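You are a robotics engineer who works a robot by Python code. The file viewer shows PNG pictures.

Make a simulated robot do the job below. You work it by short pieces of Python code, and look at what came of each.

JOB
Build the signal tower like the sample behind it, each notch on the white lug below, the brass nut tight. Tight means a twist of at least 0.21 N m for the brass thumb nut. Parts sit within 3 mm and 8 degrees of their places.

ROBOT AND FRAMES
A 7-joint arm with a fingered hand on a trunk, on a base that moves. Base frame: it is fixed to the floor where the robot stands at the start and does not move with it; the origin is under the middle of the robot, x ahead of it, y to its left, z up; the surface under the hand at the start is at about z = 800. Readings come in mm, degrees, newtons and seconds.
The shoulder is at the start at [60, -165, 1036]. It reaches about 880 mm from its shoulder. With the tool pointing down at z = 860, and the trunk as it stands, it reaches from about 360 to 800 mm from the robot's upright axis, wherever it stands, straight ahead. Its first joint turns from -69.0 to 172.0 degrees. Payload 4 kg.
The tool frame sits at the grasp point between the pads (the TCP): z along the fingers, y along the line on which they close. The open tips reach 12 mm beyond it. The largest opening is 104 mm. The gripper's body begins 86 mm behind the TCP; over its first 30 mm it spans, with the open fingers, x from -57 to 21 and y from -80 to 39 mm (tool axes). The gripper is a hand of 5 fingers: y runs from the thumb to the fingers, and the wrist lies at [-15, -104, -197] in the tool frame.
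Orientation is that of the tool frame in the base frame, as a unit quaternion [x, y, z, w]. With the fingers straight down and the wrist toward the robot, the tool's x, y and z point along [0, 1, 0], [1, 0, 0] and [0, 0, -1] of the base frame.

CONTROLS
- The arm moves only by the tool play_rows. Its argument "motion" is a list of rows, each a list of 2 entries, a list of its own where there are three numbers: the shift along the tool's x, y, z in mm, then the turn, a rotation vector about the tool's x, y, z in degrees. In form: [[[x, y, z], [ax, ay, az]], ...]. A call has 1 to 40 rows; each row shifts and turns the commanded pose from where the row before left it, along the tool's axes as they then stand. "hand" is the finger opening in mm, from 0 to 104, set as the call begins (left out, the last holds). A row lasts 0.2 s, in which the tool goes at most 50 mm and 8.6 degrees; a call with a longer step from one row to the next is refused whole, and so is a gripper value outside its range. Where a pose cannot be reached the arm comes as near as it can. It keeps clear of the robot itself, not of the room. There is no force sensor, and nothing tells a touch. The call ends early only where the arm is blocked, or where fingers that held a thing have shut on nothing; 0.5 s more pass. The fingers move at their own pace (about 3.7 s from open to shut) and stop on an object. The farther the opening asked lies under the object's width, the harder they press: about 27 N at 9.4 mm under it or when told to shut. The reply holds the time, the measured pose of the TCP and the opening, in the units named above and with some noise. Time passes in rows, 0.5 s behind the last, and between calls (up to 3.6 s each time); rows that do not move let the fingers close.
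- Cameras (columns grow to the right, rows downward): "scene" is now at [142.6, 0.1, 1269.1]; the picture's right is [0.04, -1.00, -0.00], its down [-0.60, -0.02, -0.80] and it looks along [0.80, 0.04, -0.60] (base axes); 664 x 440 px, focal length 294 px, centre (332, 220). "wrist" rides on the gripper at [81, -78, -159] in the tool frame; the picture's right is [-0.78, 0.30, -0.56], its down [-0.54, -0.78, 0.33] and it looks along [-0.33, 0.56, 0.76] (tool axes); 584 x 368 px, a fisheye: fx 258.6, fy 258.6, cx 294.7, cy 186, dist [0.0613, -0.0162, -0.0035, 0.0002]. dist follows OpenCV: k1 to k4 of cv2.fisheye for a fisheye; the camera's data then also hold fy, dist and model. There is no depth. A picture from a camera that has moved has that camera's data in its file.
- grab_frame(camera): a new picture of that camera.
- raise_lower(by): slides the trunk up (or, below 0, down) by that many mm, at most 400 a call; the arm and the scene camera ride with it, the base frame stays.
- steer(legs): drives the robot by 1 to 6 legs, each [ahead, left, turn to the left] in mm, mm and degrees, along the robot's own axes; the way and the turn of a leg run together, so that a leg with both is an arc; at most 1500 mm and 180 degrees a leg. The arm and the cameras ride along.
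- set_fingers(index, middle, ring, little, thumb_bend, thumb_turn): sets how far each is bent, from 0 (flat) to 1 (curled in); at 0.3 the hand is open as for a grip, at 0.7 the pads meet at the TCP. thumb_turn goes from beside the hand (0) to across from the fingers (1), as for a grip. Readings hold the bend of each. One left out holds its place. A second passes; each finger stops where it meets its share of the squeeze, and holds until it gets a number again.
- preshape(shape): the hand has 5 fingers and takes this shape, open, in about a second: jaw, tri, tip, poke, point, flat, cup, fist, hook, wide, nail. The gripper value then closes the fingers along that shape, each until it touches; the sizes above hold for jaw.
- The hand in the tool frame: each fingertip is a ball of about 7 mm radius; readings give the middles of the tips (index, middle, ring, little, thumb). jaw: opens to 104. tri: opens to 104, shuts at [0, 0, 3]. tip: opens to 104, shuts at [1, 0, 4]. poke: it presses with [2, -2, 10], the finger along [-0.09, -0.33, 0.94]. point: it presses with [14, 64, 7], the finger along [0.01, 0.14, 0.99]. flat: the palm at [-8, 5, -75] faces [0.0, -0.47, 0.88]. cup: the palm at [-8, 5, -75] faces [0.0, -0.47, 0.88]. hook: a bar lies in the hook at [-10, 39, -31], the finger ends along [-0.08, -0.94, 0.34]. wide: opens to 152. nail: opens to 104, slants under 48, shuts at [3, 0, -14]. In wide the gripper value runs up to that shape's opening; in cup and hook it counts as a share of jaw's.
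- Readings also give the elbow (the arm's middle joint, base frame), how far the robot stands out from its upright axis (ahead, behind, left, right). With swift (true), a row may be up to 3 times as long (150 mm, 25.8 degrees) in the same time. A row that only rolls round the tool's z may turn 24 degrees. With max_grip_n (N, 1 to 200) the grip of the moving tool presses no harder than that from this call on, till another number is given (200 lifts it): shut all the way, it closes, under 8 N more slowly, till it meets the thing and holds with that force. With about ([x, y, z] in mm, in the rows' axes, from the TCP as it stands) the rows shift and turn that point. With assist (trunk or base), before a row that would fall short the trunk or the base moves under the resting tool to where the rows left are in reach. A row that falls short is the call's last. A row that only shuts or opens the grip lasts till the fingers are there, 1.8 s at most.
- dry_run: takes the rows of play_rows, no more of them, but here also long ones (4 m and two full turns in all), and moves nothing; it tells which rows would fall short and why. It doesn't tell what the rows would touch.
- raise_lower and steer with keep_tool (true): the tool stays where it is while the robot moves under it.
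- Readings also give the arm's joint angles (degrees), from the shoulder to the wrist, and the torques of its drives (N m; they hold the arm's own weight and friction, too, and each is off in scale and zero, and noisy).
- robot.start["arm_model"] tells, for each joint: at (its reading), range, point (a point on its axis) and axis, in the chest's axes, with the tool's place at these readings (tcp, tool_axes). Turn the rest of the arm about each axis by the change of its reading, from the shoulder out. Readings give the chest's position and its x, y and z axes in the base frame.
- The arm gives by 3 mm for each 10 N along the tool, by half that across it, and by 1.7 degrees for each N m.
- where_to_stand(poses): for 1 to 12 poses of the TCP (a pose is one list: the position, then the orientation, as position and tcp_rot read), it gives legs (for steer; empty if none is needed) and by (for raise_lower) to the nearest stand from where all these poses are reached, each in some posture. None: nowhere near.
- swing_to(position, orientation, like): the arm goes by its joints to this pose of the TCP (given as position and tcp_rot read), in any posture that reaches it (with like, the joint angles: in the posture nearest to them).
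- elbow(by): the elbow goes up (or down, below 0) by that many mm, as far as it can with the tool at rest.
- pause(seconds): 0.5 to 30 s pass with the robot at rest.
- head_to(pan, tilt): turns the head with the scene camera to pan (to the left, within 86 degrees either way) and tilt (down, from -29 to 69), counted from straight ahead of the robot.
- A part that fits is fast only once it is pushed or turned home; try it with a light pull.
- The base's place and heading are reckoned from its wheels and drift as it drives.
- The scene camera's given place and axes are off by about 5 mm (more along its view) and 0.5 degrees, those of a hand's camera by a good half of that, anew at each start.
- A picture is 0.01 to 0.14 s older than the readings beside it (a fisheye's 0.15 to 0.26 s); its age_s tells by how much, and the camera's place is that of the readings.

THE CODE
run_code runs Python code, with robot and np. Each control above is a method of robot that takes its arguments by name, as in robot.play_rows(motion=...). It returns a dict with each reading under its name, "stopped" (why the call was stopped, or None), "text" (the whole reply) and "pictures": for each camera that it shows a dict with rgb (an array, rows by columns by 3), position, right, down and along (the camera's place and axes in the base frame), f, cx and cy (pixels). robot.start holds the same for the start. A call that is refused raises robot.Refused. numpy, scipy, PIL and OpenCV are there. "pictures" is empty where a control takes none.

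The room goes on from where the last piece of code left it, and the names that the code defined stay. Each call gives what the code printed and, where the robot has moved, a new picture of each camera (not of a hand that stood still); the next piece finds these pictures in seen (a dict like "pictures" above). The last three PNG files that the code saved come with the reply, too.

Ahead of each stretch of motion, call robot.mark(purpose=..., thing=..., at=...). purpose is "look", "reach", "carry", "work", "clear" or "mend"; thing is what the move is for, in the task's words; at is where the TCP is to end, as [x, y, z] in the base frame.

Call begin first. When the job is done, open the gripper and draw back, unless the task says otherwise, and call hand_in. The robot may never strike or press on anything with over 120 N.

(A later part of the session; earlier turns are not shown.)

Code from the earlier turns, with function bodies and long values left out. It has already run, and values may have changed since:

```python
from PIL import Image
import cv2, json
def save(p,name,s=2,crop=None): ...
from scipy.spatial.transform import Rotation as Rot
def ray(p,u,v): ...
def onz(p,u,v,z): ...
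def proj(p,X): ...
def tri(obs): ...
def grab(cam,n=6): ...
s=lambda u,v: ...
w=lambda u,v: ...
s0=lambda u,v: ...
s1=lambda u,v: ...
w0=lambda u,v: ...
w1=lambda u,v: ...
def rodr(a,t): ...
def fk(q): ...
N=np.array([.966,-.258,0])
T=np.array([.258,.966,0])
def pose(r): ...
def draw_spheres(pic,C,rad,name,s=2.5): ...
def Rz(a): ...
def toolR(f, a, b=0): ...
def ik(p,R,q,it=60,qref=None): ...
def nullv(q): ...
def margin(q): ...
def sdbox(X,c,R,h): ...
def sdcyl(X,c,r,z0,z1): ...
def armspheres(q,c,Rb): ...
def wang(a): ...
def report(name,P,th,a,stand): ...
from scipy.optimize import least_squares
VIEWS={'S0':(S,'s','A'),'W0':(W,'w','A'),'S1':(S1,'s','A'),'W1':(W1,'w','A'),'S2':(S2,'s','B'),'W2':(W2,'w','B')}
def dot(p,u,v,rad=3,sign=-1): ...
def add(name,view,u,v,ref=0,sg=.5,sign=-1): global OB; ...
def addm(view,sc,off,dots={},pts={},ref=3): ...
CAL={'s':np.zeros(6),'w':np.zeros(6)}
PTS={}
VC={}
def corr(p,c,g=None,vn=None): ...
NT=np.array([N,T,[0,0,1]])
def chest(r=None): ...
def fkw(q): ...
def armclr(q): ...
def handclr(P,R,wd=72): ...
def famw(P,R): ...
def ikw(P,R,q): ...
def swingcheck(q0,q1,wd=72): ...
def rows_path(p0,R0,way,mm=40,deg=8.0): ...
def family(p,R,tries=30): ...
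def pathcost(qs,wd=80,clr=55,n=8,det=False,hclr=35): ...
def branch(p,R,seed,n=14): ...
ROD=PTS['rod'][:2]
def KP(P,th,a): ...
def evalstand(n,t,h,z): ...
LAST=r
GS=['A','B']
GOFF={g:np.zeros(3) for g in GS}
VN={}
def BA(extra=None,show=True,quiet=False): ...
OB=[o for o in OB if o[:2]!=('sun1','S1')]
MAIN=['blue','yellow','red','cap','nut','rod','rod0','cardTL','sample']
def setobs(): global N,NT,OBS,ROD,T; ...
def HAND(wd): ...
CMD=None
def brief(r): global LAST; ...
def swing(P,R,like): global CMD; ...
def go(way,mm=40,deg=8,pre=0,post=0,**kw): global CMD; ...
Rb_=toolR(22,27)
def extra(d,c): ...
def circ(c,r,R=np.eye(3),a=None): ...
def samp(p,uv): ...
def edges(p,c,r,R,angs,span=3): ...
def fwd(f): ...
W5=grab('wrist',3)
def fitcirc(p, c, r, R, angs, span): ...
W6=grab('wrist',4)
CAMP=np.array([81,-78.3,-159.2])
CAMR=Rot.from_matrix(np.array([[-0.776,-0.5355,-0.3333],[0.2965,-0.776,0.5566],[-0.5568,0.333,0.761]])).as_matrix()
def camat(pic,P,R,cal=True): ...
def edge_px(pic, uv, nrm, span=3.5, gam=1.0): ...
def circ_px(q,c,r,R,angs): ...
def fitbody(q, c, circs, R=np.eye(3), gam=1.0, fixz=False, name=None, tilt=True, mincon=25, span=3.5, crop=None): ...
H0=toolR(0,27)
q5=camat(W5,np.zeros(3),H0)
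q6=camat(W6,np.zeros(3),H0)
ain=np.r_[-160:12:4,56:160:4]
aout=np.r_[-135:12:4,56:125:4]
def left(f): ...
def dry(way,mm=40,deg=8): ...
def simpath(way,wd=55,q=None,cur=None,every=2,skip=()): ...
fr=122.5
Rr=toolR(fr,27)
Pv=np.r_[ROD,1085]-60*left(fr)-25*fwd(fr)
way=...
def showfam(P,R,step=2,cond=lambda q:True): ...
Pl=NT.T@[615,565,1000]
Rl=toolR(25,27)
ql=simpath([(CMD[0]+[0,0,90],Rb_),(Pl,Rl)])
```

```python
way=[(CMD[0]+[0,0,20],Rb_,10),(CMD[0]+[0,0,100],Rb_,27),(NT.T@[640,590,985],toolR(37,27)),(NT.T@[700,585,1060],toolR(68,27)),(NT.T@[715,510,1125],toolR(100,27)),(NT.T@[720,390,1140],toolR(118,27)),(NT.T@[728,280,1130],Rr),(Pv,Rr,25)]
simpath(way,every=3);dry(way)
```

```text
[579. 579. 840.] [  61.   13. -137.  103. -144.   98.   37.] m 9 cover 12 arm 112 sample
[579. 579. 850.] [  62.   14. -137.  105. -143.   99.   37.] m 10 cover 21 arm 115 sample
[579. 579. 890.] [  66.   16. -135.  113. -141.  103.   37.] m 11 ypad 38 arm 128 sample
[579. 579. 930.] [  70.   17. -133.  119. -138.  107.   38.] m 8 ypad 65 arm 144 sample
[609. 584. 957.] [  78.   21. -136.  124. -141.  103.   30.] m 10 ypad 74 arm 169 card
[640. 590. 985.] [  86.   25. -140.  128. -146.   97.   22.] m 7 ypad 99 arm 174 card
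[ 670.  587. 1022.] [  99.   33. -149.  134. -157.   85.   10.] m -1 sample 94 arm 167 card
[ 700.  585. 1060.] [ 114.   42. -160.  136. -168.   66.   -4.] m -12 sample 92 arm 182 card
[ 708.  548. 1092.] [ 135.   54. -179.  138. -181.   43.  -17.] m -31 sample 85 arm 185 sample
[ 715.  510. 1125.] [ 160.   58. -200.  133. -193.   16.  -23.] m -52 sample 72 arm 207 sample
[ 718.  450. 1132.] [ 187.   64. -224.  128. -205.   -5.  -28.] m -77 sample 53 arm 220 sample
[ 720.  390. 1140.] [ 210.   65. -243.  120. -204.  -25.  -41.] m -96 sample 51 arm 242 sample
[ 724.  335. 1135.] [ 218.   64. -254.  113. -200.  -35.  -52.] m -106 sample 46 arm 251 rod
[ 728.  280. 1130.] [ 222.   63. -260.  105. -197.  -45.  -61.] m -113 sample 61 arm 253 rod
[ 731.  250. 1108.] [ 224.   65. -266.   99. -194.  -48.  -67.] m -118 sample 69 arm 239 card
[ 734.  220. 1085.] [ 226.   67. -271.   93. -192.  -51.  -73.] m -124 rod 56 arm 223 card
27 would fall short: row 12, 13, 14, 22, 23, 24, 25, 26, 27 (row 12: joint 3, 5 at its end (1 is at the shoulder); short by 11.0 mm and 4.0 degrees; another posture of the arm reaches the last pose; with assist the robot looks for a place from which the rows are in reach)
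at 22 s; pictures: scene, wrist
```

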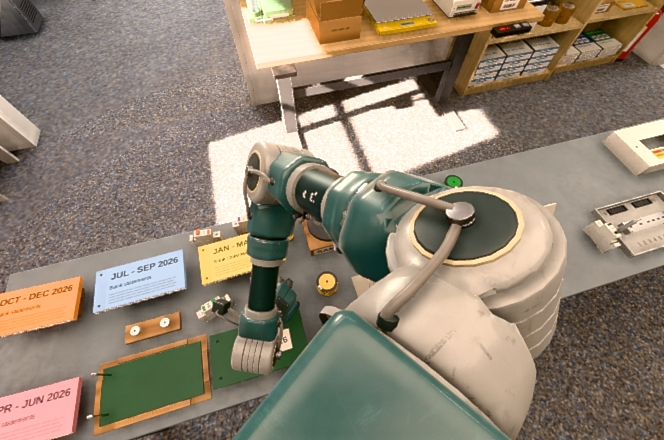

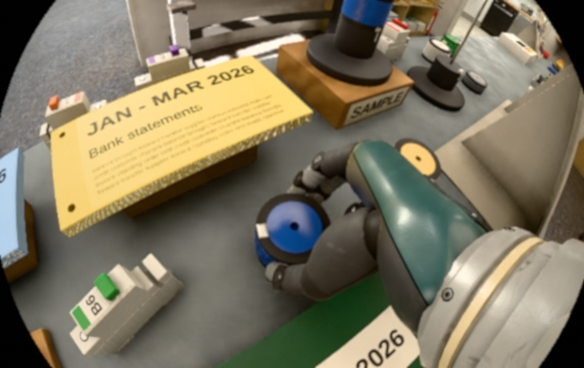

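```python
way=[(CMD[0]+[0,0,20],Rb_,10),(CMD[0]+[0,0,100],Rb_,27),(NT.T@[640,575,1000],toolR(22,27)),(NT.T@[740,540,1090],toolR(25,27)),(NT.T@[790,440,1145],toolR(35,27)),(NT.T@[780,320,1145],toolR(65,27)),(NT.T@[750,250,1120],toolR(100,27)),(Pv,Rr,25)]
simpath(way,every=6);dry(way)
for Pl,fl in ((NT.T@[780,500,1150],30),(NT.T@[780,380,1150],50)):
  ql,ok=ikw(Pl,toolR(fl,27),[100,55,-115,125,-110,90,40]);print(ql)
  for seed in ([71,114,-104,93,-28,54,119],):
    qv,ok=ikw(Pv,Rr,seed);print(qv);swingcheck(ql,qv,55)
```

```text
[579. 579. 850.] [  62.   14. -137.  105. -143.   99.   37.] m 10 cover 21 arm 115 sample
[579. 579. 930.] [  70.   17. -133.  119. -138.  107.   38.] m 8 ypad 65 arm 144 sample
[ 640.  575. 1000.] [  83.   27. -131.  127. -134.  104.   29.] m 10 ypad 114 arm 187 sample
[ 740.  540. 1090.] [ 105.   47. -135.  132. -135.   94.    6.] m 11 sample 66 arm 215 sample
[ 790.  440. 1145.] [ 130.   85. -148.  138. -146.   83.  -36.] m -1 sample 63 arm 211 sample
[ 780.  320. 1145.] [ 119.  128. -119.  129. -122.   55. -119.] m 14 sample 66 arm 180 card
[ 750.  250. 1120.] [ 116.  130. -114.  107.  -74.   60. -190.] m -18 sample 88 arm 172 card
[ 734.  220. 1085.] [ 121.  125. -122.   93.  -64.   75. -219.] m -47 rod 56 arm 155 card
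28 would fall short: row 24, 25, 26, 27, 28 (row 24: joint 7 at its end (1 is at the shoulder); short by 7.0 mm and 3.0 degrees; another posture of the arm reaches the last pose; with assist the robot looks for a place from which the rows are in reach)
[ 113.    66.8 -130.7  135.2 -137.5   91.5  -18.9]
[  70.7  113.9 -104.    92.6  -28.3   54.2  119.1]
[ 780.  500. 1150.] z [ 0.4  0.2 -0.9] sample 81 arm 229 sample
[ 773.  462. 1104.] z [ 0.4  0.3 -0.9] sample 26 arm 201 sample
[ 758.  422. 1067.] z [ 0.4  0.3 -0.9] sample -19 arm 175 sample
[ 739.  384. 1041.] z [ 0.4  0.2 -0.9] sample -10 arm 155 sample
[ 719.  350. 1025.] z [ 0.3  0.  -0.9] sample -7 arm 143 sample
[ 703.  319. 1022.] z [ 0.2 -0.1 -1. ] sample -7 arm 151 sample
[ 697.  291. 1031.] z [-0.1 -0.1 -1. ] sample 2 arm 180 rod
[ 707.  261. 1052.] z [-0.2  0.1 -1. ] rod 38 arm 191 rod
[ 734.  220. 1085.] z [-0.2  0.4 -0.9] rod 56 arm 216 card
[ 113.3  112.4 -123.3  138.3 -144.    66.1  -74.4]
[  70.7  113.9 -104.    92.6  -28.3   54.2  119.1]
[ 780.  380. 1150.] z [ 0.3  0.3 -0.9] sample 67 arm 210 card
[ 775.  362. 1117.] z [ 0.3  0.5 -0.8] sample 34 arm 207 card
[ 772.  337. 1091.] z [ 0.5  0.6 -0.7] sample 26 arm 205 card
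[ 767.  305. 1069.] z [ 0.7  0.4 -0.6] sample 30 arm 203 card
[ 756.  272. 1052.] z [ 0.7  0.2 -0.7] sample 37 arm 201 rod
[ 739.  245. 1042.] z [ 0.5 -0.1 -0.9] sample 52 arm 197 rod
[ 724.  229. 1044.] z [ 0.2 -0.1 -1. ] rod 53 arm 200 rod
[ 719.  223. 1058.] z [-0.1  0.1 -1. ] rod 37 arm 210 card
[ 734.  220. 1085.] z [-0.2  0.4 -0.9] rod 56 arm 216 card
at 22 s; pictures: scene, wrist
```

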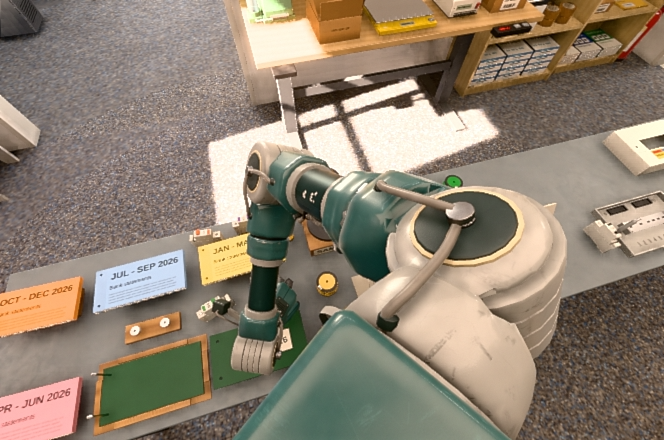

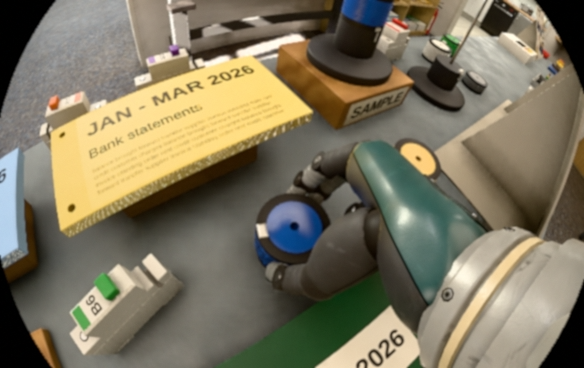

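```python
HAND0=HAND
def HANDM(wd):
    C,rad=HAND0(wd);return np.r_[C,[[-4,0,10]]],np.r_[rad,35]
HAND=HANDM
res=[]
for n in (640,700,760):
  for t in (520,580):
    for z in (1080,1140,1200):
      Pl=NT.T@[n,t,z];q=np.array(LAST['joint angles'])
      for k in np.linspace(0,1,6): q,ok=ikw(CMD[0]+[0,0,100]+(Pl-CMD[0]-[0,0,100])*k,Rb_,q)
      if margin(q)<5: continue
      for dz in (0,60,120):
        for seed in ([85,116,-111,93,-38,58,126],[106,120,-118,93,-53,66,135]):
          qv,ok=ikw(Pv+[0,0,dz],Rr,seed);d=pathcost([q,qv],55,n=14,det=True);res.append((round(d['hand']),round(d['arm']),n,t,z,dz,seed[0],round(d['tilt']),round(margin(q))))
res.sort(reverse=True)
for x in res[:45]: print(x)
```

```text
(51, 241, 700, 580, 1200, 120, 106, 36, 7)
(51, 240, 760, 580, 1200, 120, 106, 39, 14)
(42, 237, 760, 520, 1200, 120, 106, 40, 8)
(27, 233, 760, 580, 1140, 120, 106, 39, 18)
(24, 217, 760, 580, 1200, 60, 106, 37, 14)
(22, 217, 700, 580, 1200, 60, 106, 35, 7)
(21, 236, 700, 580, 1140, 120, 106, 36, 10)
(17, 217, 760, 520, 1200, 60, 106, 38, 8)
(15, 221, 760, 520, 1140, 120, 106, 39, 10)
(14, 231, 700, 580, 1200, 120, 85, 30, 7)
(6, 227, 760, 580, 1200, 120, 85, 33, 14)
(6, 216, 760, 580, 1140, 60, 106, 37, 18)
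(5, 183, 760, 580, 1200, 0, 106, 36, 14)
(2, 224, 760, 520, 1200, 120, 85, 34, 8)
(1, 195, 760, 580, 1080, 120, 106, 39, 16)
(-3, 217, 700, 580, 1140, 60, 106, 35, 10)
(-5, 207, 760, 520, 1140, 60, 106, 38, 10)
(-5, 183, 760, 520, 1200, 0, 106, 36, 8)
(-5, 183, 700, 580, 1200, 0, 106, 33, 7)
(-7, 180, 760, 520, 1080, 120, 106, 40, 8)
(-11, 183, 760, 580, 1140, 0, 106, 35, 18)
(-11, 182, 760, 580, 1080, 60, 106, 37, 16)
(-12, 198, 700, 580, 1080, 120, 106, 37, 14)
(-12, 146, 640, 580, 1080, 60, 85, 27, 5)
(-13, 200, 640, 580, 1080, 120, 106, 36, 5)
(-13, 125, 640, 580, 1080, 0, 85, 27, 5)
(-14, 204, 700, 580, 1200, 60, 85, 28, 7)
(-17, 183, 760, 520, 1140, 0, 106, 36, 10)
(-19, 201, 700, 580, 1140, 120, 85, 30, 10)
(-20, 169, 760, 520, 1080, 60, 106, 38, 8)
(-21, 165, 640, 580, 1080, 120, 85, 28, 5)
(-22, 202, 760, 580, 1200, 60, 85, 31, 14)
(-22, 168, 760, 580, 1080, 0, 106, 36, 16)
(-24, 200, 760, 580, 1140, 120, 85, 32, 18)
(-26, 202, 760, 520, 1200, 60, 85, 32, 8)
(-26, 158, 760, 520, 1080, 0, 106, 36, 8)
(-27, 183, 700, 580, 1140, 0, 106, 33, 10)
(-28, 184, 700, 520, 1080, 120, 106, 38, 6)
(-28, 123, 700, 520, 1080, 0, 85, 27, 6)
(-31, 195, 760, 520, 1140, 120, 85, 33, 10)
(-31, 183, 700, 580, 1080, 60, 106, 36, 14)
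(-32, 167, 700, 580, 1080, 0, 106, 34, 14)
(-33, 182, 640, 580, 1080, 60, 106, 35, 5)
(-34, 153, 700, 580, 1140, 0, 85, 27, 10)
(-35, 142, 700, 520, 1080, 60, 85, 29, 6)
at 22 s; pictures: none, as the robot has not moved
```

```python
way=[(CMD[0]+[0,0,20],Rb_,10),(CMD[0]+[0,0,90],Rb_,35),(NT.T@[612,570,1030],toolR(-18,27)),(NT.T@[635,490,1115],toolR(-68,27)),(NT.T@[660,370,1135],toolR(-127,27)),(NT.T@[700,270,1125],toolR(-186,27)),(Pv,Rr)]
simpath(way,every=3);dry(way,deg=8.59)
```

```text
[579. 579. 840.] [  61.   13. -137.  103. -144.   98.   37.] m 9 cover 12 arm 112 sample
[579. 579. 850.] [  62.   14. -137.  105. -143.   99.   37.] m 10 cover 14 arm 115 sample
[579. 579. 884.] [  66.   15. -135.  112. -141.  103.   37.] m 11 cover 31 arm 126 sample
[579. 579. 920.] [  69.   17. -134.  118. -139.  106.   38.] m 8 ypad 45 arm 140 sample
[595. 574. 975.] [  71.   21. -120.  119. -122.  113.   45.] m 1 ypad 73 arm 148 sample
[ 612.  570. 1030.] [  73.   26. -108.  117. -106.  119.   54.] m -3 ypad 119 arm 161 sample
[ 624.  530. 1072.] [ 74.  35. -99. 116. -90. 120.  68.] m -5 sample 125 arm 171 sample
[ 635.  490. 1115.] [ 77.  46. -92. 114. -76. 119.  81.] m -4 sample 91 arm 192 sample
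[ 648.  430. 1125.] [ 76.  61. -89. 111. -67. 113.  90.] m 2 sample 51 arm 191 sample
[ 660.  370. 1135.] [ 75.  78. -87. 107. -60. 106.  97.] m 9 sample 38 arm 189 sample
[ 680.  320. 1130.] [ 73.  90. -88. 100. -53.  97. 101.] m 18 sample 38 arm 201 sample
[ 700.  270. 1125.] [ 71. 101. -91.  93. -44.  86. 106.] m 28 sample 62 arm 248 sample
[ 717.  245. 1105.] [ 70. 108. -97.  91. -36.  71. 112.] m 39 rod 59 arm 236 rod
[ 734.  220. 1085.] [  71.  114. -104.   93.  -28.   54.  119.] m 33 rod 43 arm 216 card
35 every row is in reach
at 22 s; pictures: scene, wrist
```

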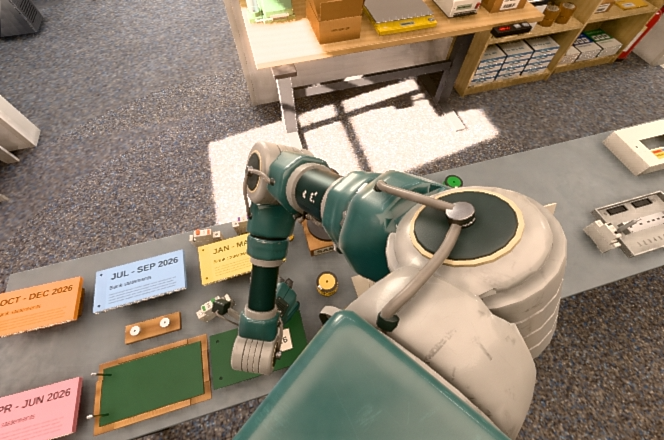

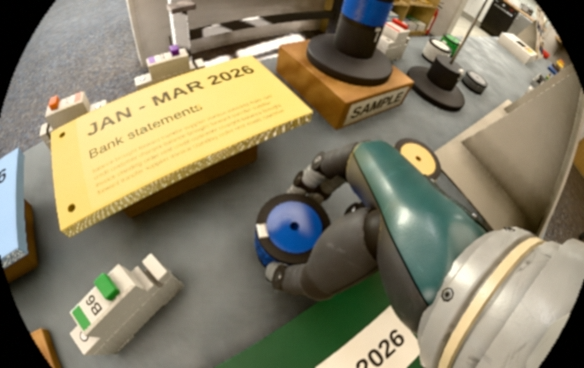

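```python
way=[(CMD[0]+[0,0,20],Rb_,10),(CMD[0]+[0,0,90],Rb_,35),(NT.T@[612,570,1030],toolR(-18,22)),(NT.T@[635,490,1120],toolR(-68,18)),(NT.T@[655,370,1142],toolR(-127,20)),(NT.T@[700,270,1128],toolR(-186,24)),(Pv,Rr)]
dry(way,deg=8.55)
rows=[];cur=CMD
for wv in way: rows+=rows_path(*cur,[wv[:2]],wv[2] if len(wv)>2 else 40,8.55);cur=wv[:2]
assert robot.dry_run(motion=rows)['text'].startswith('every')
robot.mark(purpose="carry",thing="blue module",at=[*ROD.tolist(),888])
r=go(way,deg=8.55)
W7=grab('wrist',4);save(W7,'a.png',3)
```

```text
36 every row is in reach
t 30.2 stopped None pos [ 766.7    7.4 1084.7] err [ 0.7 -0.1 -0.3] rot err [-0.01, -0.51, 0.16] w 45.1
  q [  97.9  118.7 -115.4   94.   -47.7   61.7  132.1] m 28 arm 192 card tips [[8.1, 29.1, 3.8], [-9.4, 30.4, 3.5], [-0.5, -33.3, 2.3]] tq [1.14, -2.15, 6.69, -0.18, 0.73, -0.1, 0.15] chest [360.8, 381.5, 1384.8]
at 30 s; pictures: scene, wrist, a.png
```

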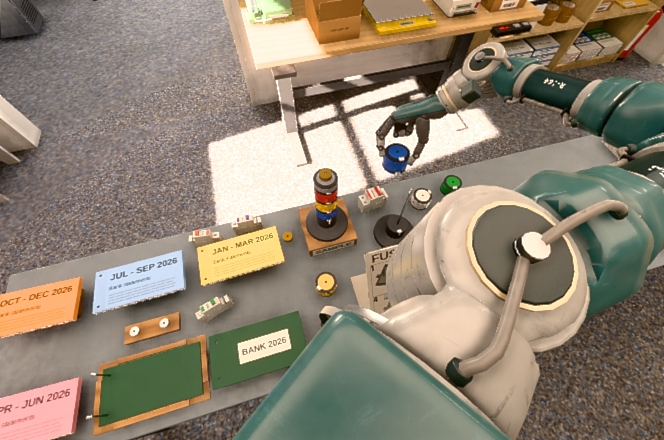

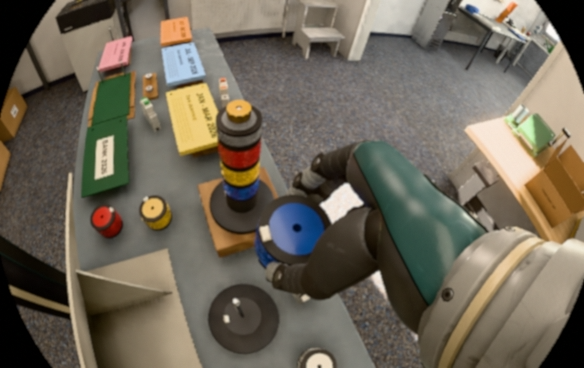

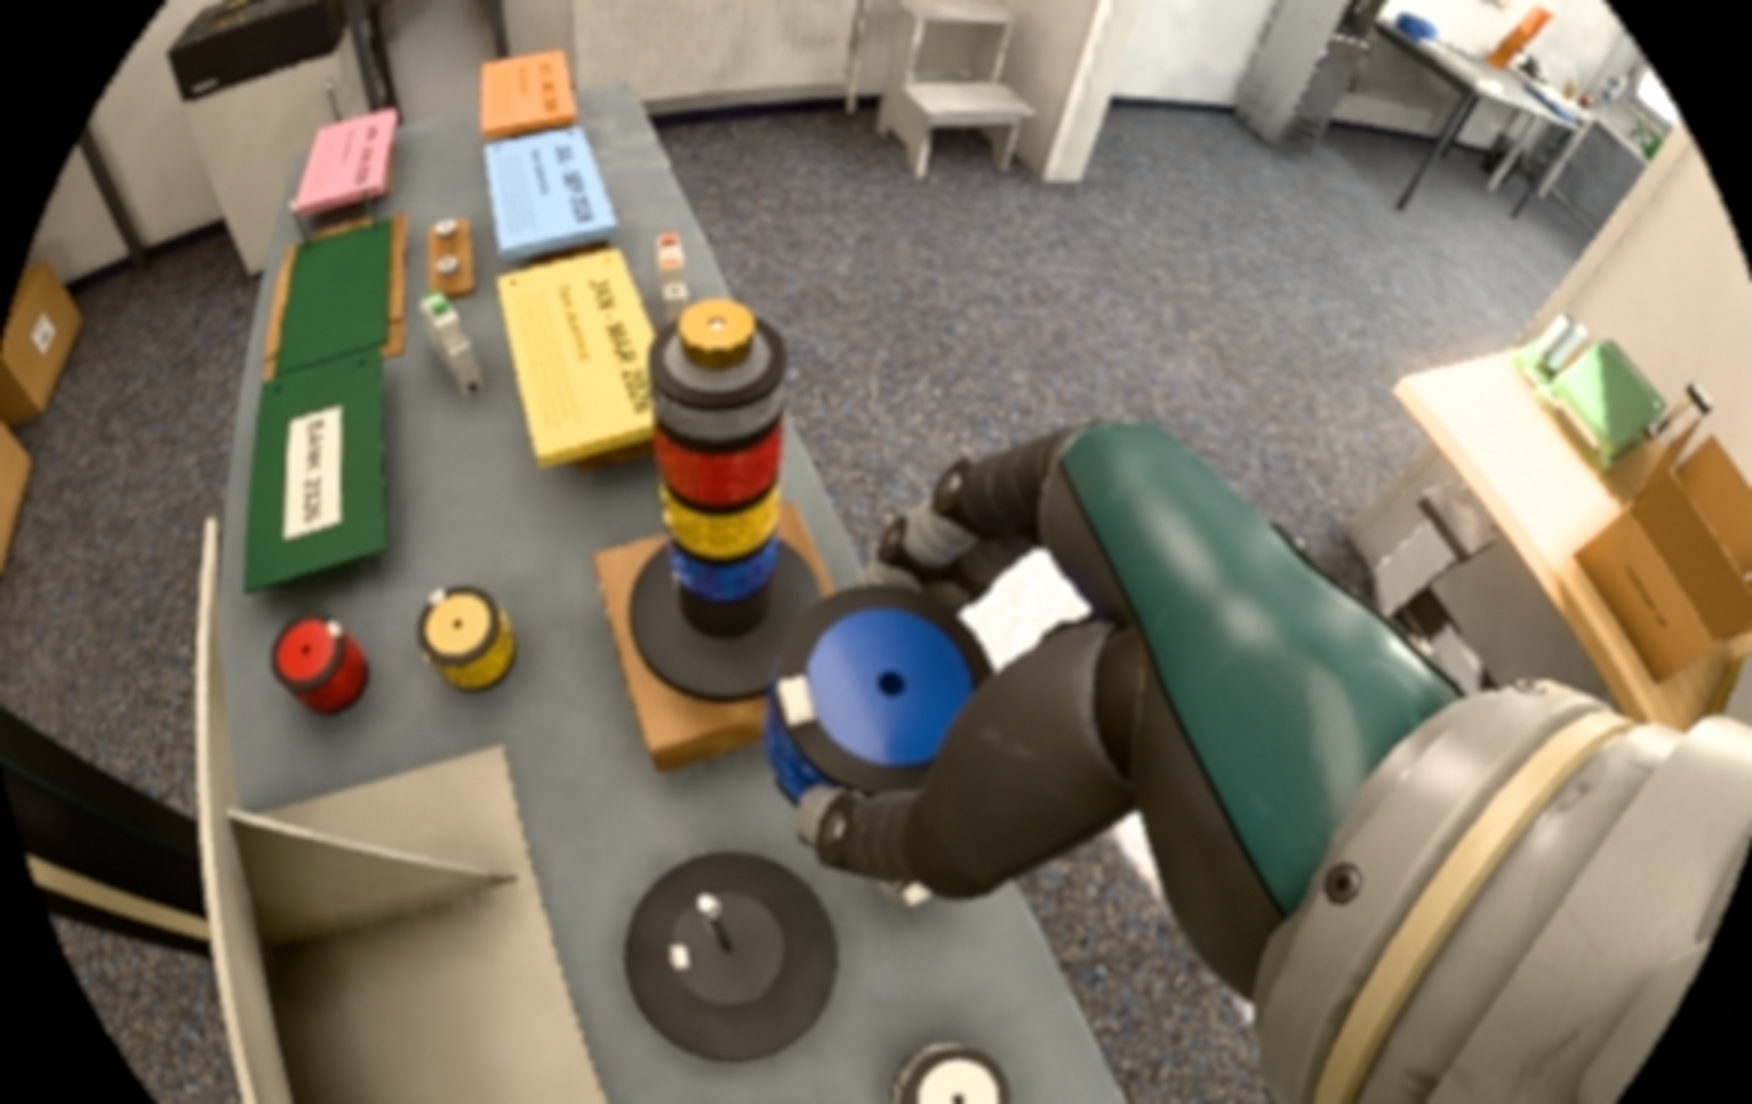

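```python
S7=grab('scene',4)
save(W7,'a.png',12,(195,272,290,362));save(W7,'b.png',6,(60,70,290,270));save(S7,'c.png',10,(350,110,470,255))
```

```text
at 30 s; pictures: a.png, b.png, c.png
```

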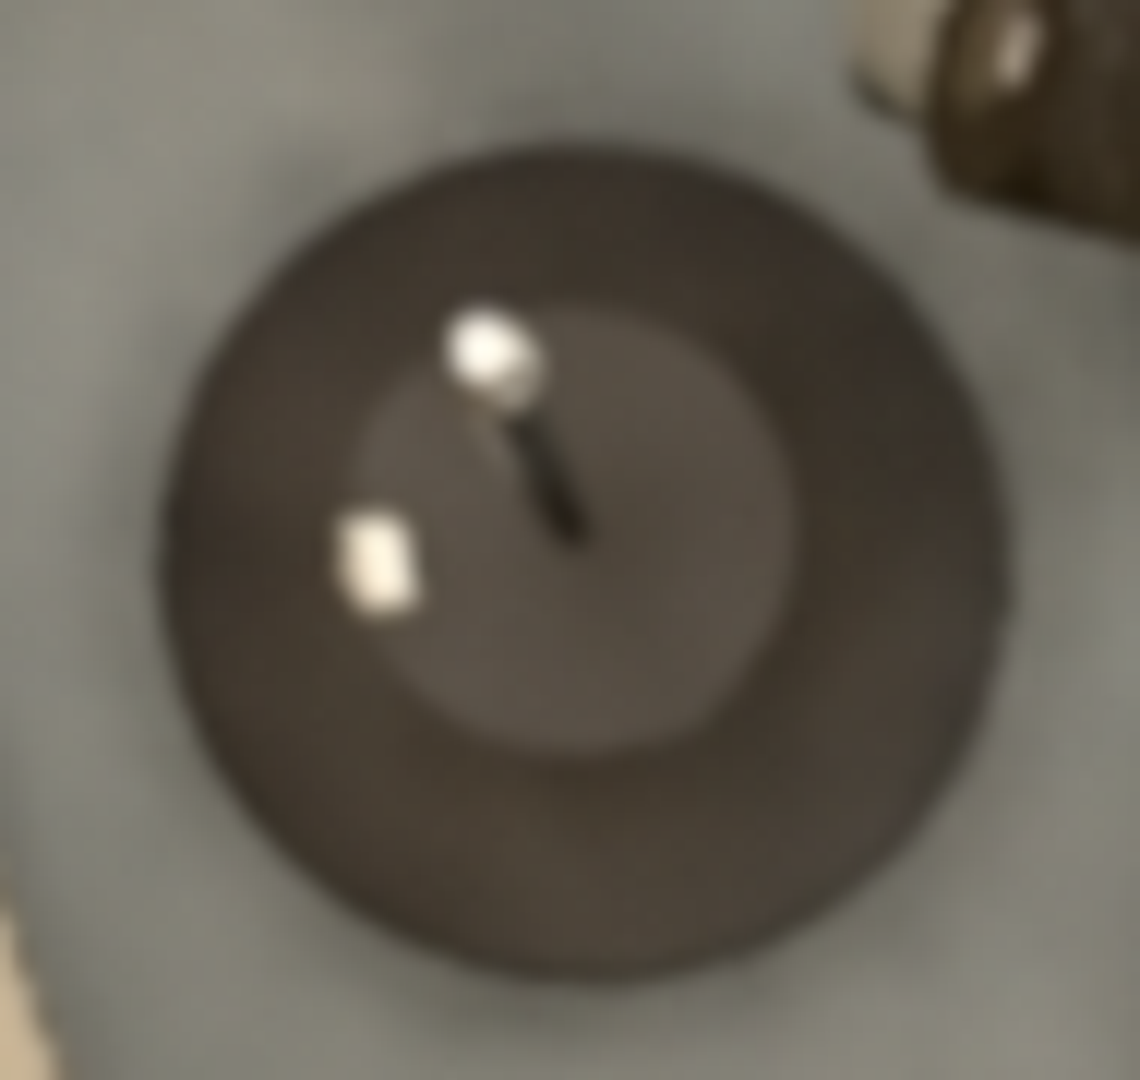

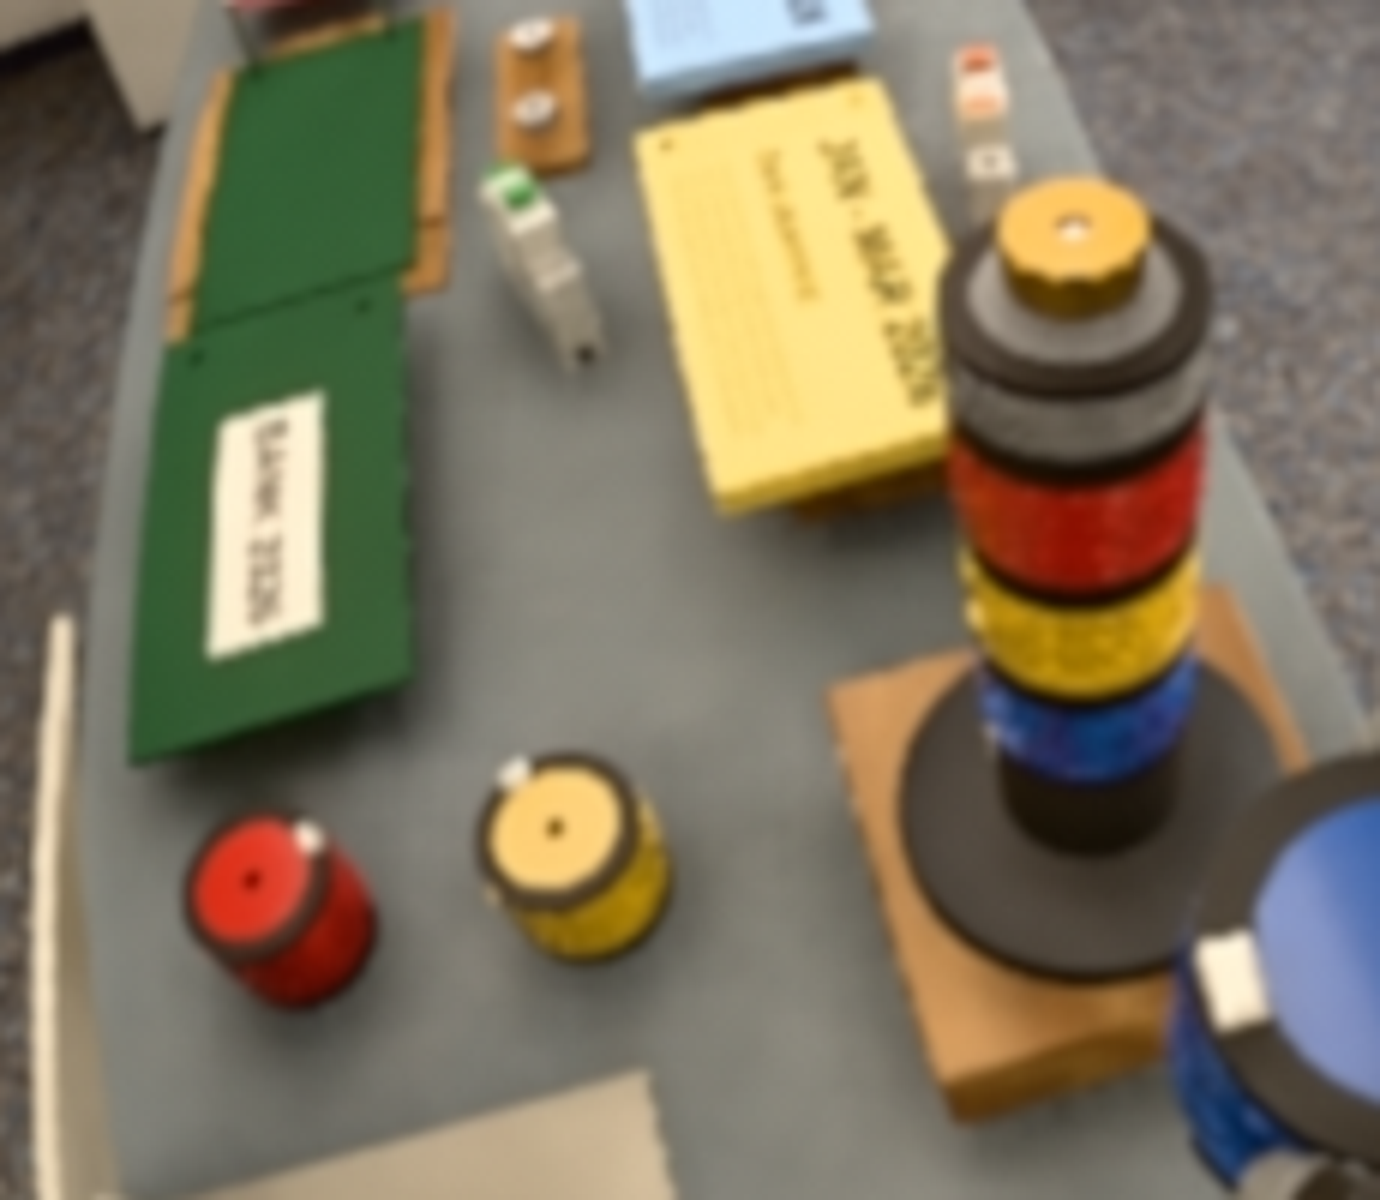

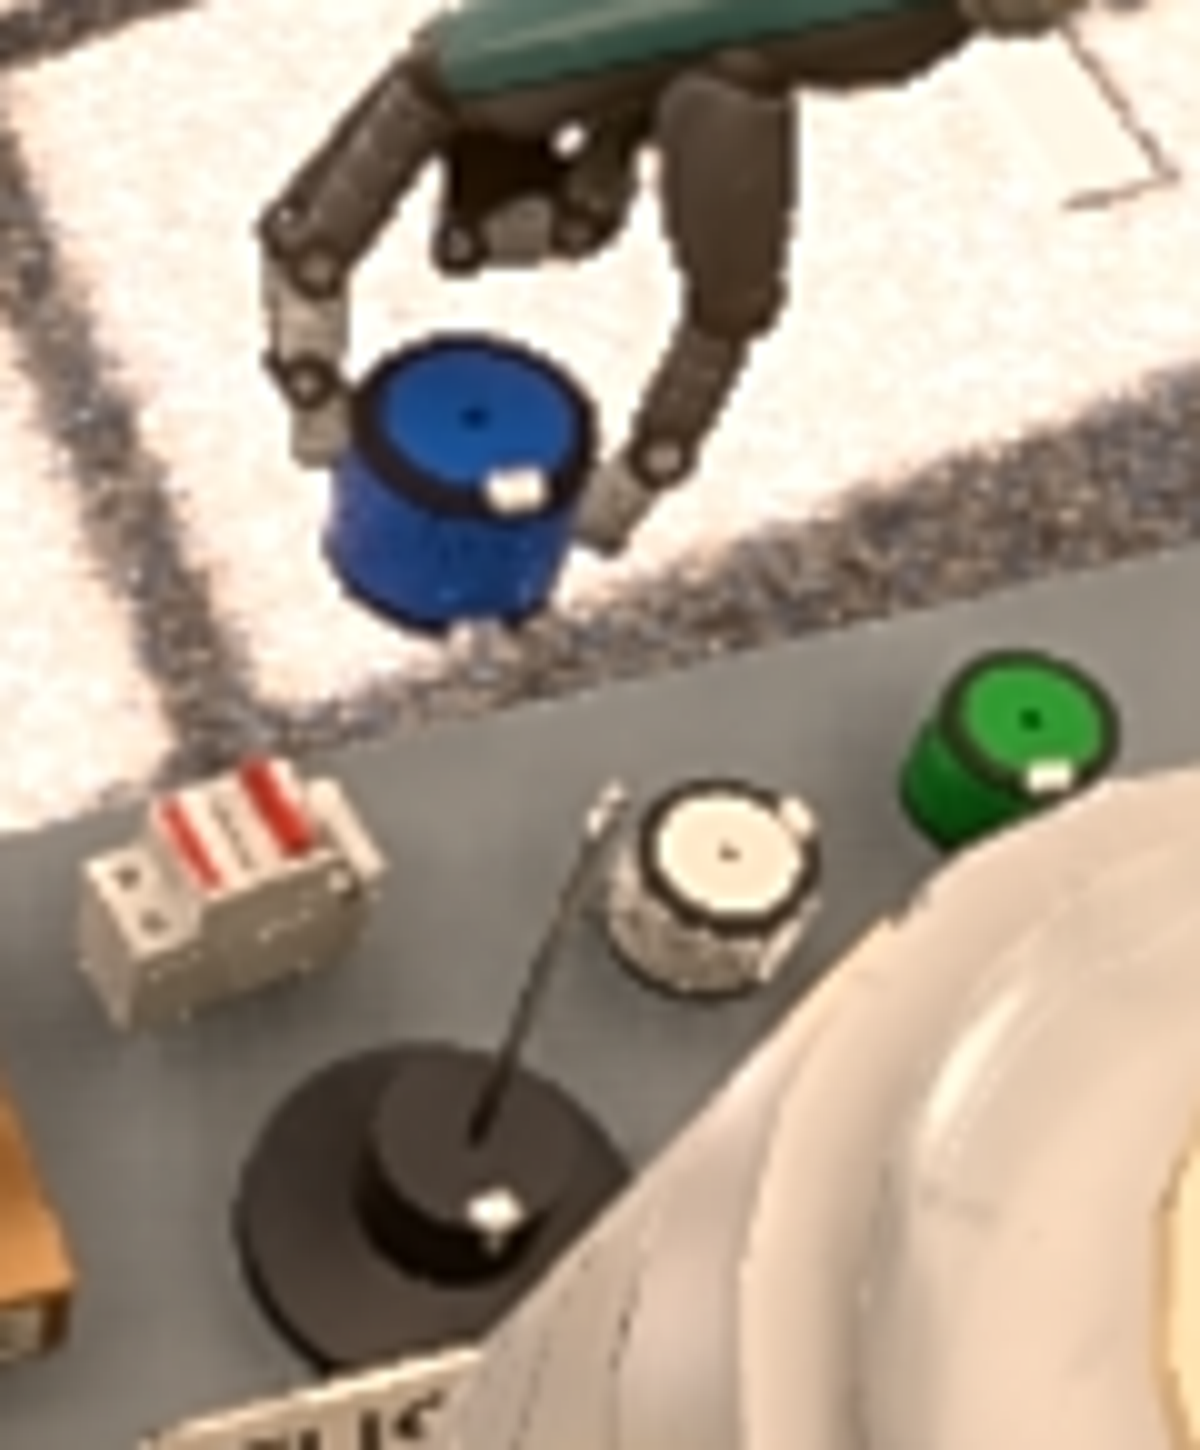

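```python
import inspect
VSIG=np.array([.9,.9,.9,.2,.2,.2])
def BA(extra=None,show=True,quiet=False):
    names=sorted({o[0] for o in OB if sum(x[0]==o[0] for x in OB)>1});vs=list(VIEWS)
    X0=[PTS[n] if n in PTS else tri([(VIEWS[o[1]][0],o[2],o[3]) for o in OB if o[0]==n])[0] for n in names]
    by={v:[o for o in OB if o[1]==v and o[0] in names] for v in vs}
    idx={v:np.array([names.index(o[0]) for o in by[v]],int) for v in vs};uv={v:np.array([o[2:5] for o in by[v]]) for v in vs}
    nv=len(vs);ng=len(GS);a=12+3*ng
    def unp(x): return {'s':x[:6],'w':x[6:12]},dict(zip(GS,x[12:a].reshape(-1,3))),x[a:a+6*nv].reshape(-1,6),x[a+6*nv:].reshape(-1,3)
    def res(x,det=False):
        c,g,vn,X=unp(x);out=[];D={}
        for i,v in enumerate(vs):
            p,k,G=VIEWS[v];q=corr(p,c[k],g.get(G),vn[i])
            if det: VC[v]=q
            if not len(idx[v]): continue
            e=proj(q,X[idx[v]])-uv[v][:,:2];D[v]=e;out.append((e/uv[v][:,2:]).ravel())
        if det: return D
        out+=[c['s']/[4,4,7,.5,.5,.5],c['w']/[2.5,2.5,4,.3,.3,.3],(vn/VSIG).ravel()]+[g[k]/[15,15,1] for k in GS]
        d=dict(zip(names,X));out.append((d['rod']-d['rod0'])[:2]/.1)
        if extra: out.append(extra(d,c))
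        return np.concatenate(out)
    x0=np.r_[CAL['s'],CAL['w'],np.ravel([GOFF.get(g,np.zeros(3)) for g in GS]),np.ravel([VN.get(v,np.zeros(6)) for v in vs]),np.ravel(X0)]
    sol=least_squares(res,x0,loss='soft_l1',f_scale=2,x_scale='jac',ftol=1e-5);c,g,vn,X=unp(sol.x);CAL.update(c);PTS.update(zip(names,X));GOFF.update(g);VN.update(zip(vs,vn))
    sd=np.sqrt(np.diag(np.linalg.inv(sol.jac.T@sol.jac)));sc,_,_,sX=unp(sd)
    print('cost %.0f'%sol.cost,len(sol.fun)-len(x0),{k:v.round(2).tolist() for k,v in c.items()},'sd w',sc['w'].round(2).tolist())
    D=res(sol.x,True)
    for v,e in list(D.items())[-(3 if quiet else 99):]:
        print(v,len(e),'rms %.2f'%np.sqrt((e**2).mean()),vn[vs.index(v)].round(2).tolist(),[(o[0],ee.round(1).tolist()) for o,ee in zip(by[v],e) if np.abs(ee).max()>2.5*o[4]])
    if show:
        for n,x,s_ in zip(names,X,sX):
            if show is True or n in show: print(n,x,s_,'nt %.0f %.0f'%(x@N,x@T))
VIEWS['S7']=(S7,'s','C');VIEWS['W7']=(W7,'w','C')
addm('W7',6,(60,70),dict(yellow=(555,827),red=(252,879),yh1=(856,101),yh2=(667,146),gh=(362,304),gh2=(196,358)),dict(lab=(326,624),lab2=(206,662),gc=(409,678),foot=(646,1070),blkNL=(827,690),cardTL=(63,614),wn=(534,108)),3)
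add('sample','W7',60+1072/6,70+228/6,0,.3);add('rod','W7',195+484/12,272+348/12,0,.25);add('rod0','W7',195+570/12,272+530/12,0,.3);add('baselug','W7',195+378/12,272+564/12,0,.3)
add('white','W7',957/3,1101/3,0,.6)
addm('S7',10,(350,110),dict(white=(728,852),green=(1030,719)),dict(rod=(615,790),rod0=(476,1134),baselug=(494,1209)),3)
q=corr(S7,CAL['s'])
for n in('yellow','nut','yh1','yh2','gh','gh2','wn','wn2','bh','bh2'): add(n,'S7',*proj(q,PTS[n]),2)
BA(extra,show=MAIN+['baselug'],quiet=True);setobs()
q7=camat(W7,np.zeros(3),H0)
ain=np.r_[-150:12:4,56:150:4]
cm,Rm=fitbody(q7,[0,-.6,11],[(0,20.45,ain),(0,3,np.r_[0:360:30]),(-39,27.3,[50])],name='a.png')
```

```text
cost 61 348 {'s': [0.56, 4.11, 3.3, -0.46, 0.37, 0.34], 'w': [-0.37, 0.41, -5.25, 0.02, -0.24, -0.12]} sd w [1.25, 1.34, 1.97, 0.11, 0.12, 0.15]
W5 13 rms 0.43 [-0.34, 0.51, 0.99, 0.03, 0.04, 0.16] []
S7 15 rms 0.14 [-0.22, 0.02, 0.03, -0.0, 0.03, -0.02] []
W7 18 rms 0.25 [0.08, -0.39, 0.06, 0.08, -0.06, -0.04] []
baselug [680.5   8.6 861.3] [1.2 1.2 2.6] nt 651 197
blue [718.  397.  840.7] [1.1 0.9 2.4] nt 579 581
cap [ 640.3 -133.1  824.7] [1.6 1.5 2.6] nt 652 50
cardTL [ 617.1  195.4 1063.6] [1.1 1.3 2.3] nt 538 359
nut [852.7 272.8 815.2] [1.1 0.9 2.6] nt 743 499
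red [572.1 294.9 840.7] [1.2 1.2 2.4] nt 468 442
rod [ 702.5   -1.5 1025.2] [1.1 1.1 2.3] nt 675 194
rod0 [702.5  -1.5 860.1] [1.1 1.1 2.6] nt 675 194
sample [ 815.   161.5 1071.6] [0.9 1.  2.3] nt 738 382
yellow [670.4 252.9 840.7] [1.  1.  2.4] nt 574 429
centre [-1.99, 1.58, 12.75] axis lean deg [-4.07, -0.95]  [(65, -0.0, 0.05), (12, 0.08, 0.07), (1, 0.79, 0.0)]
at 30 s; pictures: a.png
```

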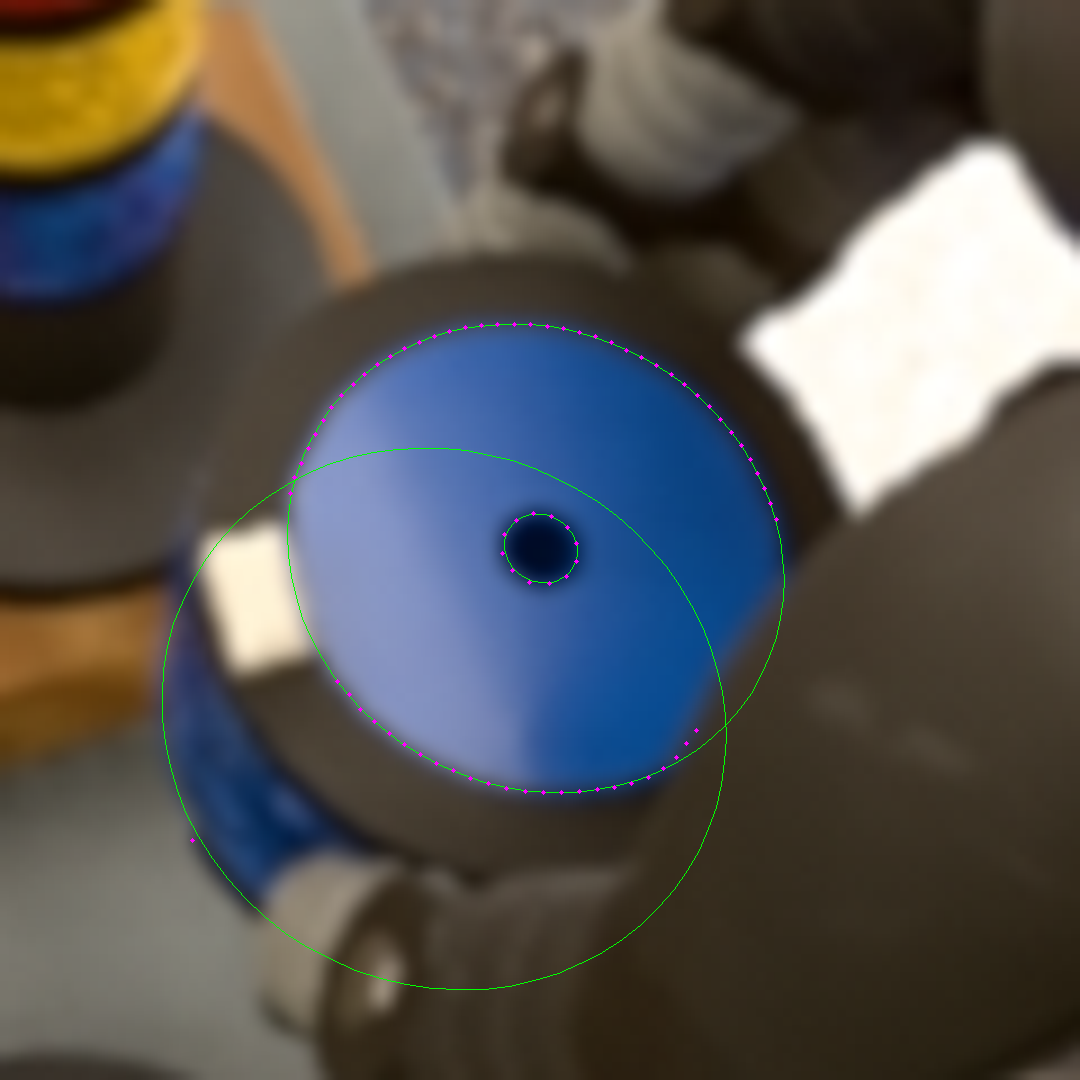

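```python
def toolfromcam(q):
    # inverse of camat: the tool pose implied by a localised hand camera
    z=camat(q,np.zeros(3),np.eye(3));Rz_=np.array([z['right'],z['down'],z['along']]).T;Rq=Rot.from_matrix(np.array([q['right'],q['down'],q['along']]).T).as_matrix()
    R=Rq@Rz_.T;return q['position']-R@z['position'],R
Pt,Rt=toolfromcam(VC['W7']);print('true-cmd',Pt-CMD[0],np.degrees(Rot.from_matrix(Rt@CMD[1].T).as_rotvec()))
cw=Pt+Rt@H0.T@cm;Rw=Rt@H0.T@Rm;print(cw,np.degrees(Rw[:2,2]))
print('stereo',tri([(VC['S7'],*dot(S7,350+47.3,110+41.5,3)),(VC['W7'],*proj(q7,cm))]))
cs,Rs=fitbody(VC['S7'],cw,[(0,20.45,np.r_[55:365:10]),(0,27.3,np.r_[110:260:8]),(-40,27.3,np.r_[-70:-5:5])],R=Rw,span=2,name='a.png',crop=(365,125,64))
```

```text
true-cmd [-0.2 -0.9 -0.7] [-0.  -0.4  0.2]
[ 765.4    4.1 1097. ] [ 2.6 -2.9]
stereo (array([ 767.1,    5.1, 1093.5]), array([0.3, 0.3]))
centre [766.38, 5.23, 1093.62] axis lean deg [2.24, -3.14]  [(31, 0.16, 0.18), (19, -0.13, 0.09), (13, -0.01, 0.12)]
at 30 s; pictures: a.png
```

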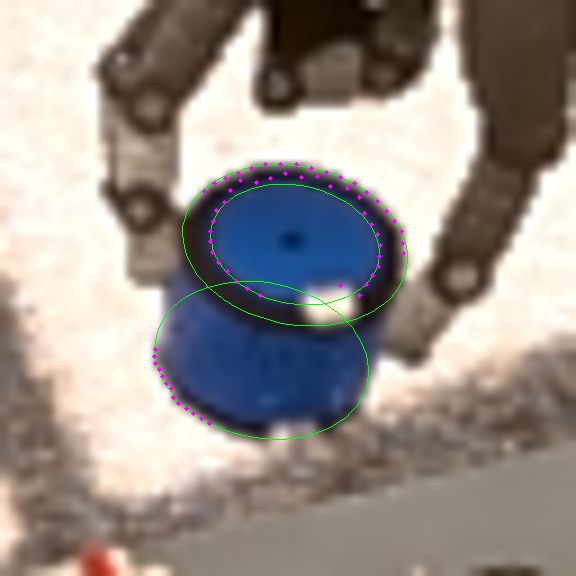

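```python
for v in('W4','W5'): fitbody(VC[v],PTS['blue'],[(0,20.8,np.r_[-90:35:4,78:115:4])],fixz=True)
RIN=20.82
def blob(pic,u,v,rad=8,thr=.6):
    g=pic['rgb'].astype(float).min(2);i0,j0=int(v),int(u);ii,jj=np.mgrid[i0-rad:i0+rad+1,j0-rad:j0+rad+1];z=g[ii,jj];wv=np.clip((z-thr*z.max())/(.2*z.max()),0,1)
    return (wv*(jj+.5)).sum()/wv.sum(),(wv*(ii+.5)).sum()/wv.sum()
def inhand(pic,a,lug,c0=[0,0,10],name=None,hi=140,lo=-150,rin=None,lugr=10):
    H=toolR(0,a);q=camat(pic,np.zeros(3),H);an=np.r_[lo:hi:4]
    if lug is not None: an=an[np.abs((an-lug+180)%360-180)>23]
    c,Rm=fitbody(q,c0,[(0,rin or RIN,an),(0,3.05,np.r_[0:360:30])],name=name)
    az=0
    if lug is not None:
        uv=blob(pic,*proj(q,c+Rm@(24.3*fwd(lug)+[0,0,2])),lugr,.75);o,d=ray(q,*uv);o=Rm.T@(o-c);d=Rm.T@d;X=o+d*(2-o[2])/d[2];az=np.degrees(np.arctan2(X[1],X[0]));print('lug az %.1f r %.1f'%(az,np.hypot(*X[:2])))
    return H.T@c,H.T@Rm@Rz(az)
ct,Rmt=inhand(W7,27,32)
d=onz(VC['W7'],*blob(W7,226.5,319,7),862)-PTS['rod0'];LUG=np.degrees(np.arctan2(d[1],d[0]));print('base lug',LUG,np.hypot(*d[:2]))
ERR=(Pt-CMD[0],Rt@CMD[1].T)
def target(top,az=None):
    Rt=Rz(LUG if az is None else az)@Rmt.T;Pt=np.array(top,float)-Rt@ct
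    return Pt-ERR[0],ERR[1].T@Rt
TIP=PTS['rod'].copy()
Ph,Rh=target(TIP+[0,0,45]);print(Ph,Rh.round(2).tolist(),handclr(Ph-[0,0,170],Rh,50))
robot.mark(purpose="carry",thing="blue module",at=(Ph-[0,0,170]).tolist())
r=robot.elbow(by=140);brief(r)
r=go([(Ph+[0,0,12],Rh,25),(Ph,Rh,6)])
W8=grab('wrist',4);S8=grab('scene',4);save(W8,'a.png',3);save(S8,'c.png',10,(350,130,470,255))
```

```text
centre [718.38, 396.89, 840.69] axis lean deg [1.8, 2.28] scale -1.37 [(42, 0.01, 0.06)]
centre [718.09, 396.93, 840.69] axis lean deg [0.15, 0.29] scale -1.10 [(42, 0.0, 0.04)]
centre [-2.03, 0.05, 9.5] axis lean deg [-4.14, -0.79]  [(61, -0.0, 0.04), (12, 0.09, 0.07)]
lug az 34.0 r 24.2
base lug 155.30098718014483 23.735037275058602
[ 702.2    0.7 1061.3] [[-0.48, 0.86, -0.2], [0.79, 0.52, 0.34], [0.39, 0.01, -0.92]] {'card': 42, 'sample': 118, 'block': 86, 'ypad': 284, 'cover': 314, 'gbrk': 445, 'rbrk': 28, 'rod': -35}
t 32.6 stopped None pos [ 766.6    7.5 1085.1] err [ 0.6 -0.   0.1] rot err [-0.09, 0.04, 0.28] w 45.1
  q [ 26.2 113.7 -80.2  93.8   2.   49.2  96.8] m 33 arm 229 card tips [[8.1, 29.1, 3.8], [-9.4, 30.4, 3.5], [0.9, -32.6, 3.2]] tq [3.77, 15.32, 3.86, -2.86, 0.38, 0.6, 0.23] chest [362.5, 382.2, 1384.7]
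t 33.9 stopped None pos [ 703.7    0.3 1061.8] err [ 1.5 -0.4  0.5] rot err [0.25, 0.1, 0.2] w 45.1
  q [ 32.6 118.5 -95.2 102.    8.6  43.2  81.6] m 28 arm 179 card tips [[8.1, 29.1, 3.8], [-9.4, 30.4, 3.5], [0.0, -33.6, 4.2]] tq [1.02, 13.68, 3.5, -1.98, 0.31, 0.61, 0.16] chest [362.1, 381.7, 1384.7]
at 34 s; pictures: scene, wrist, a.png, c.png
```

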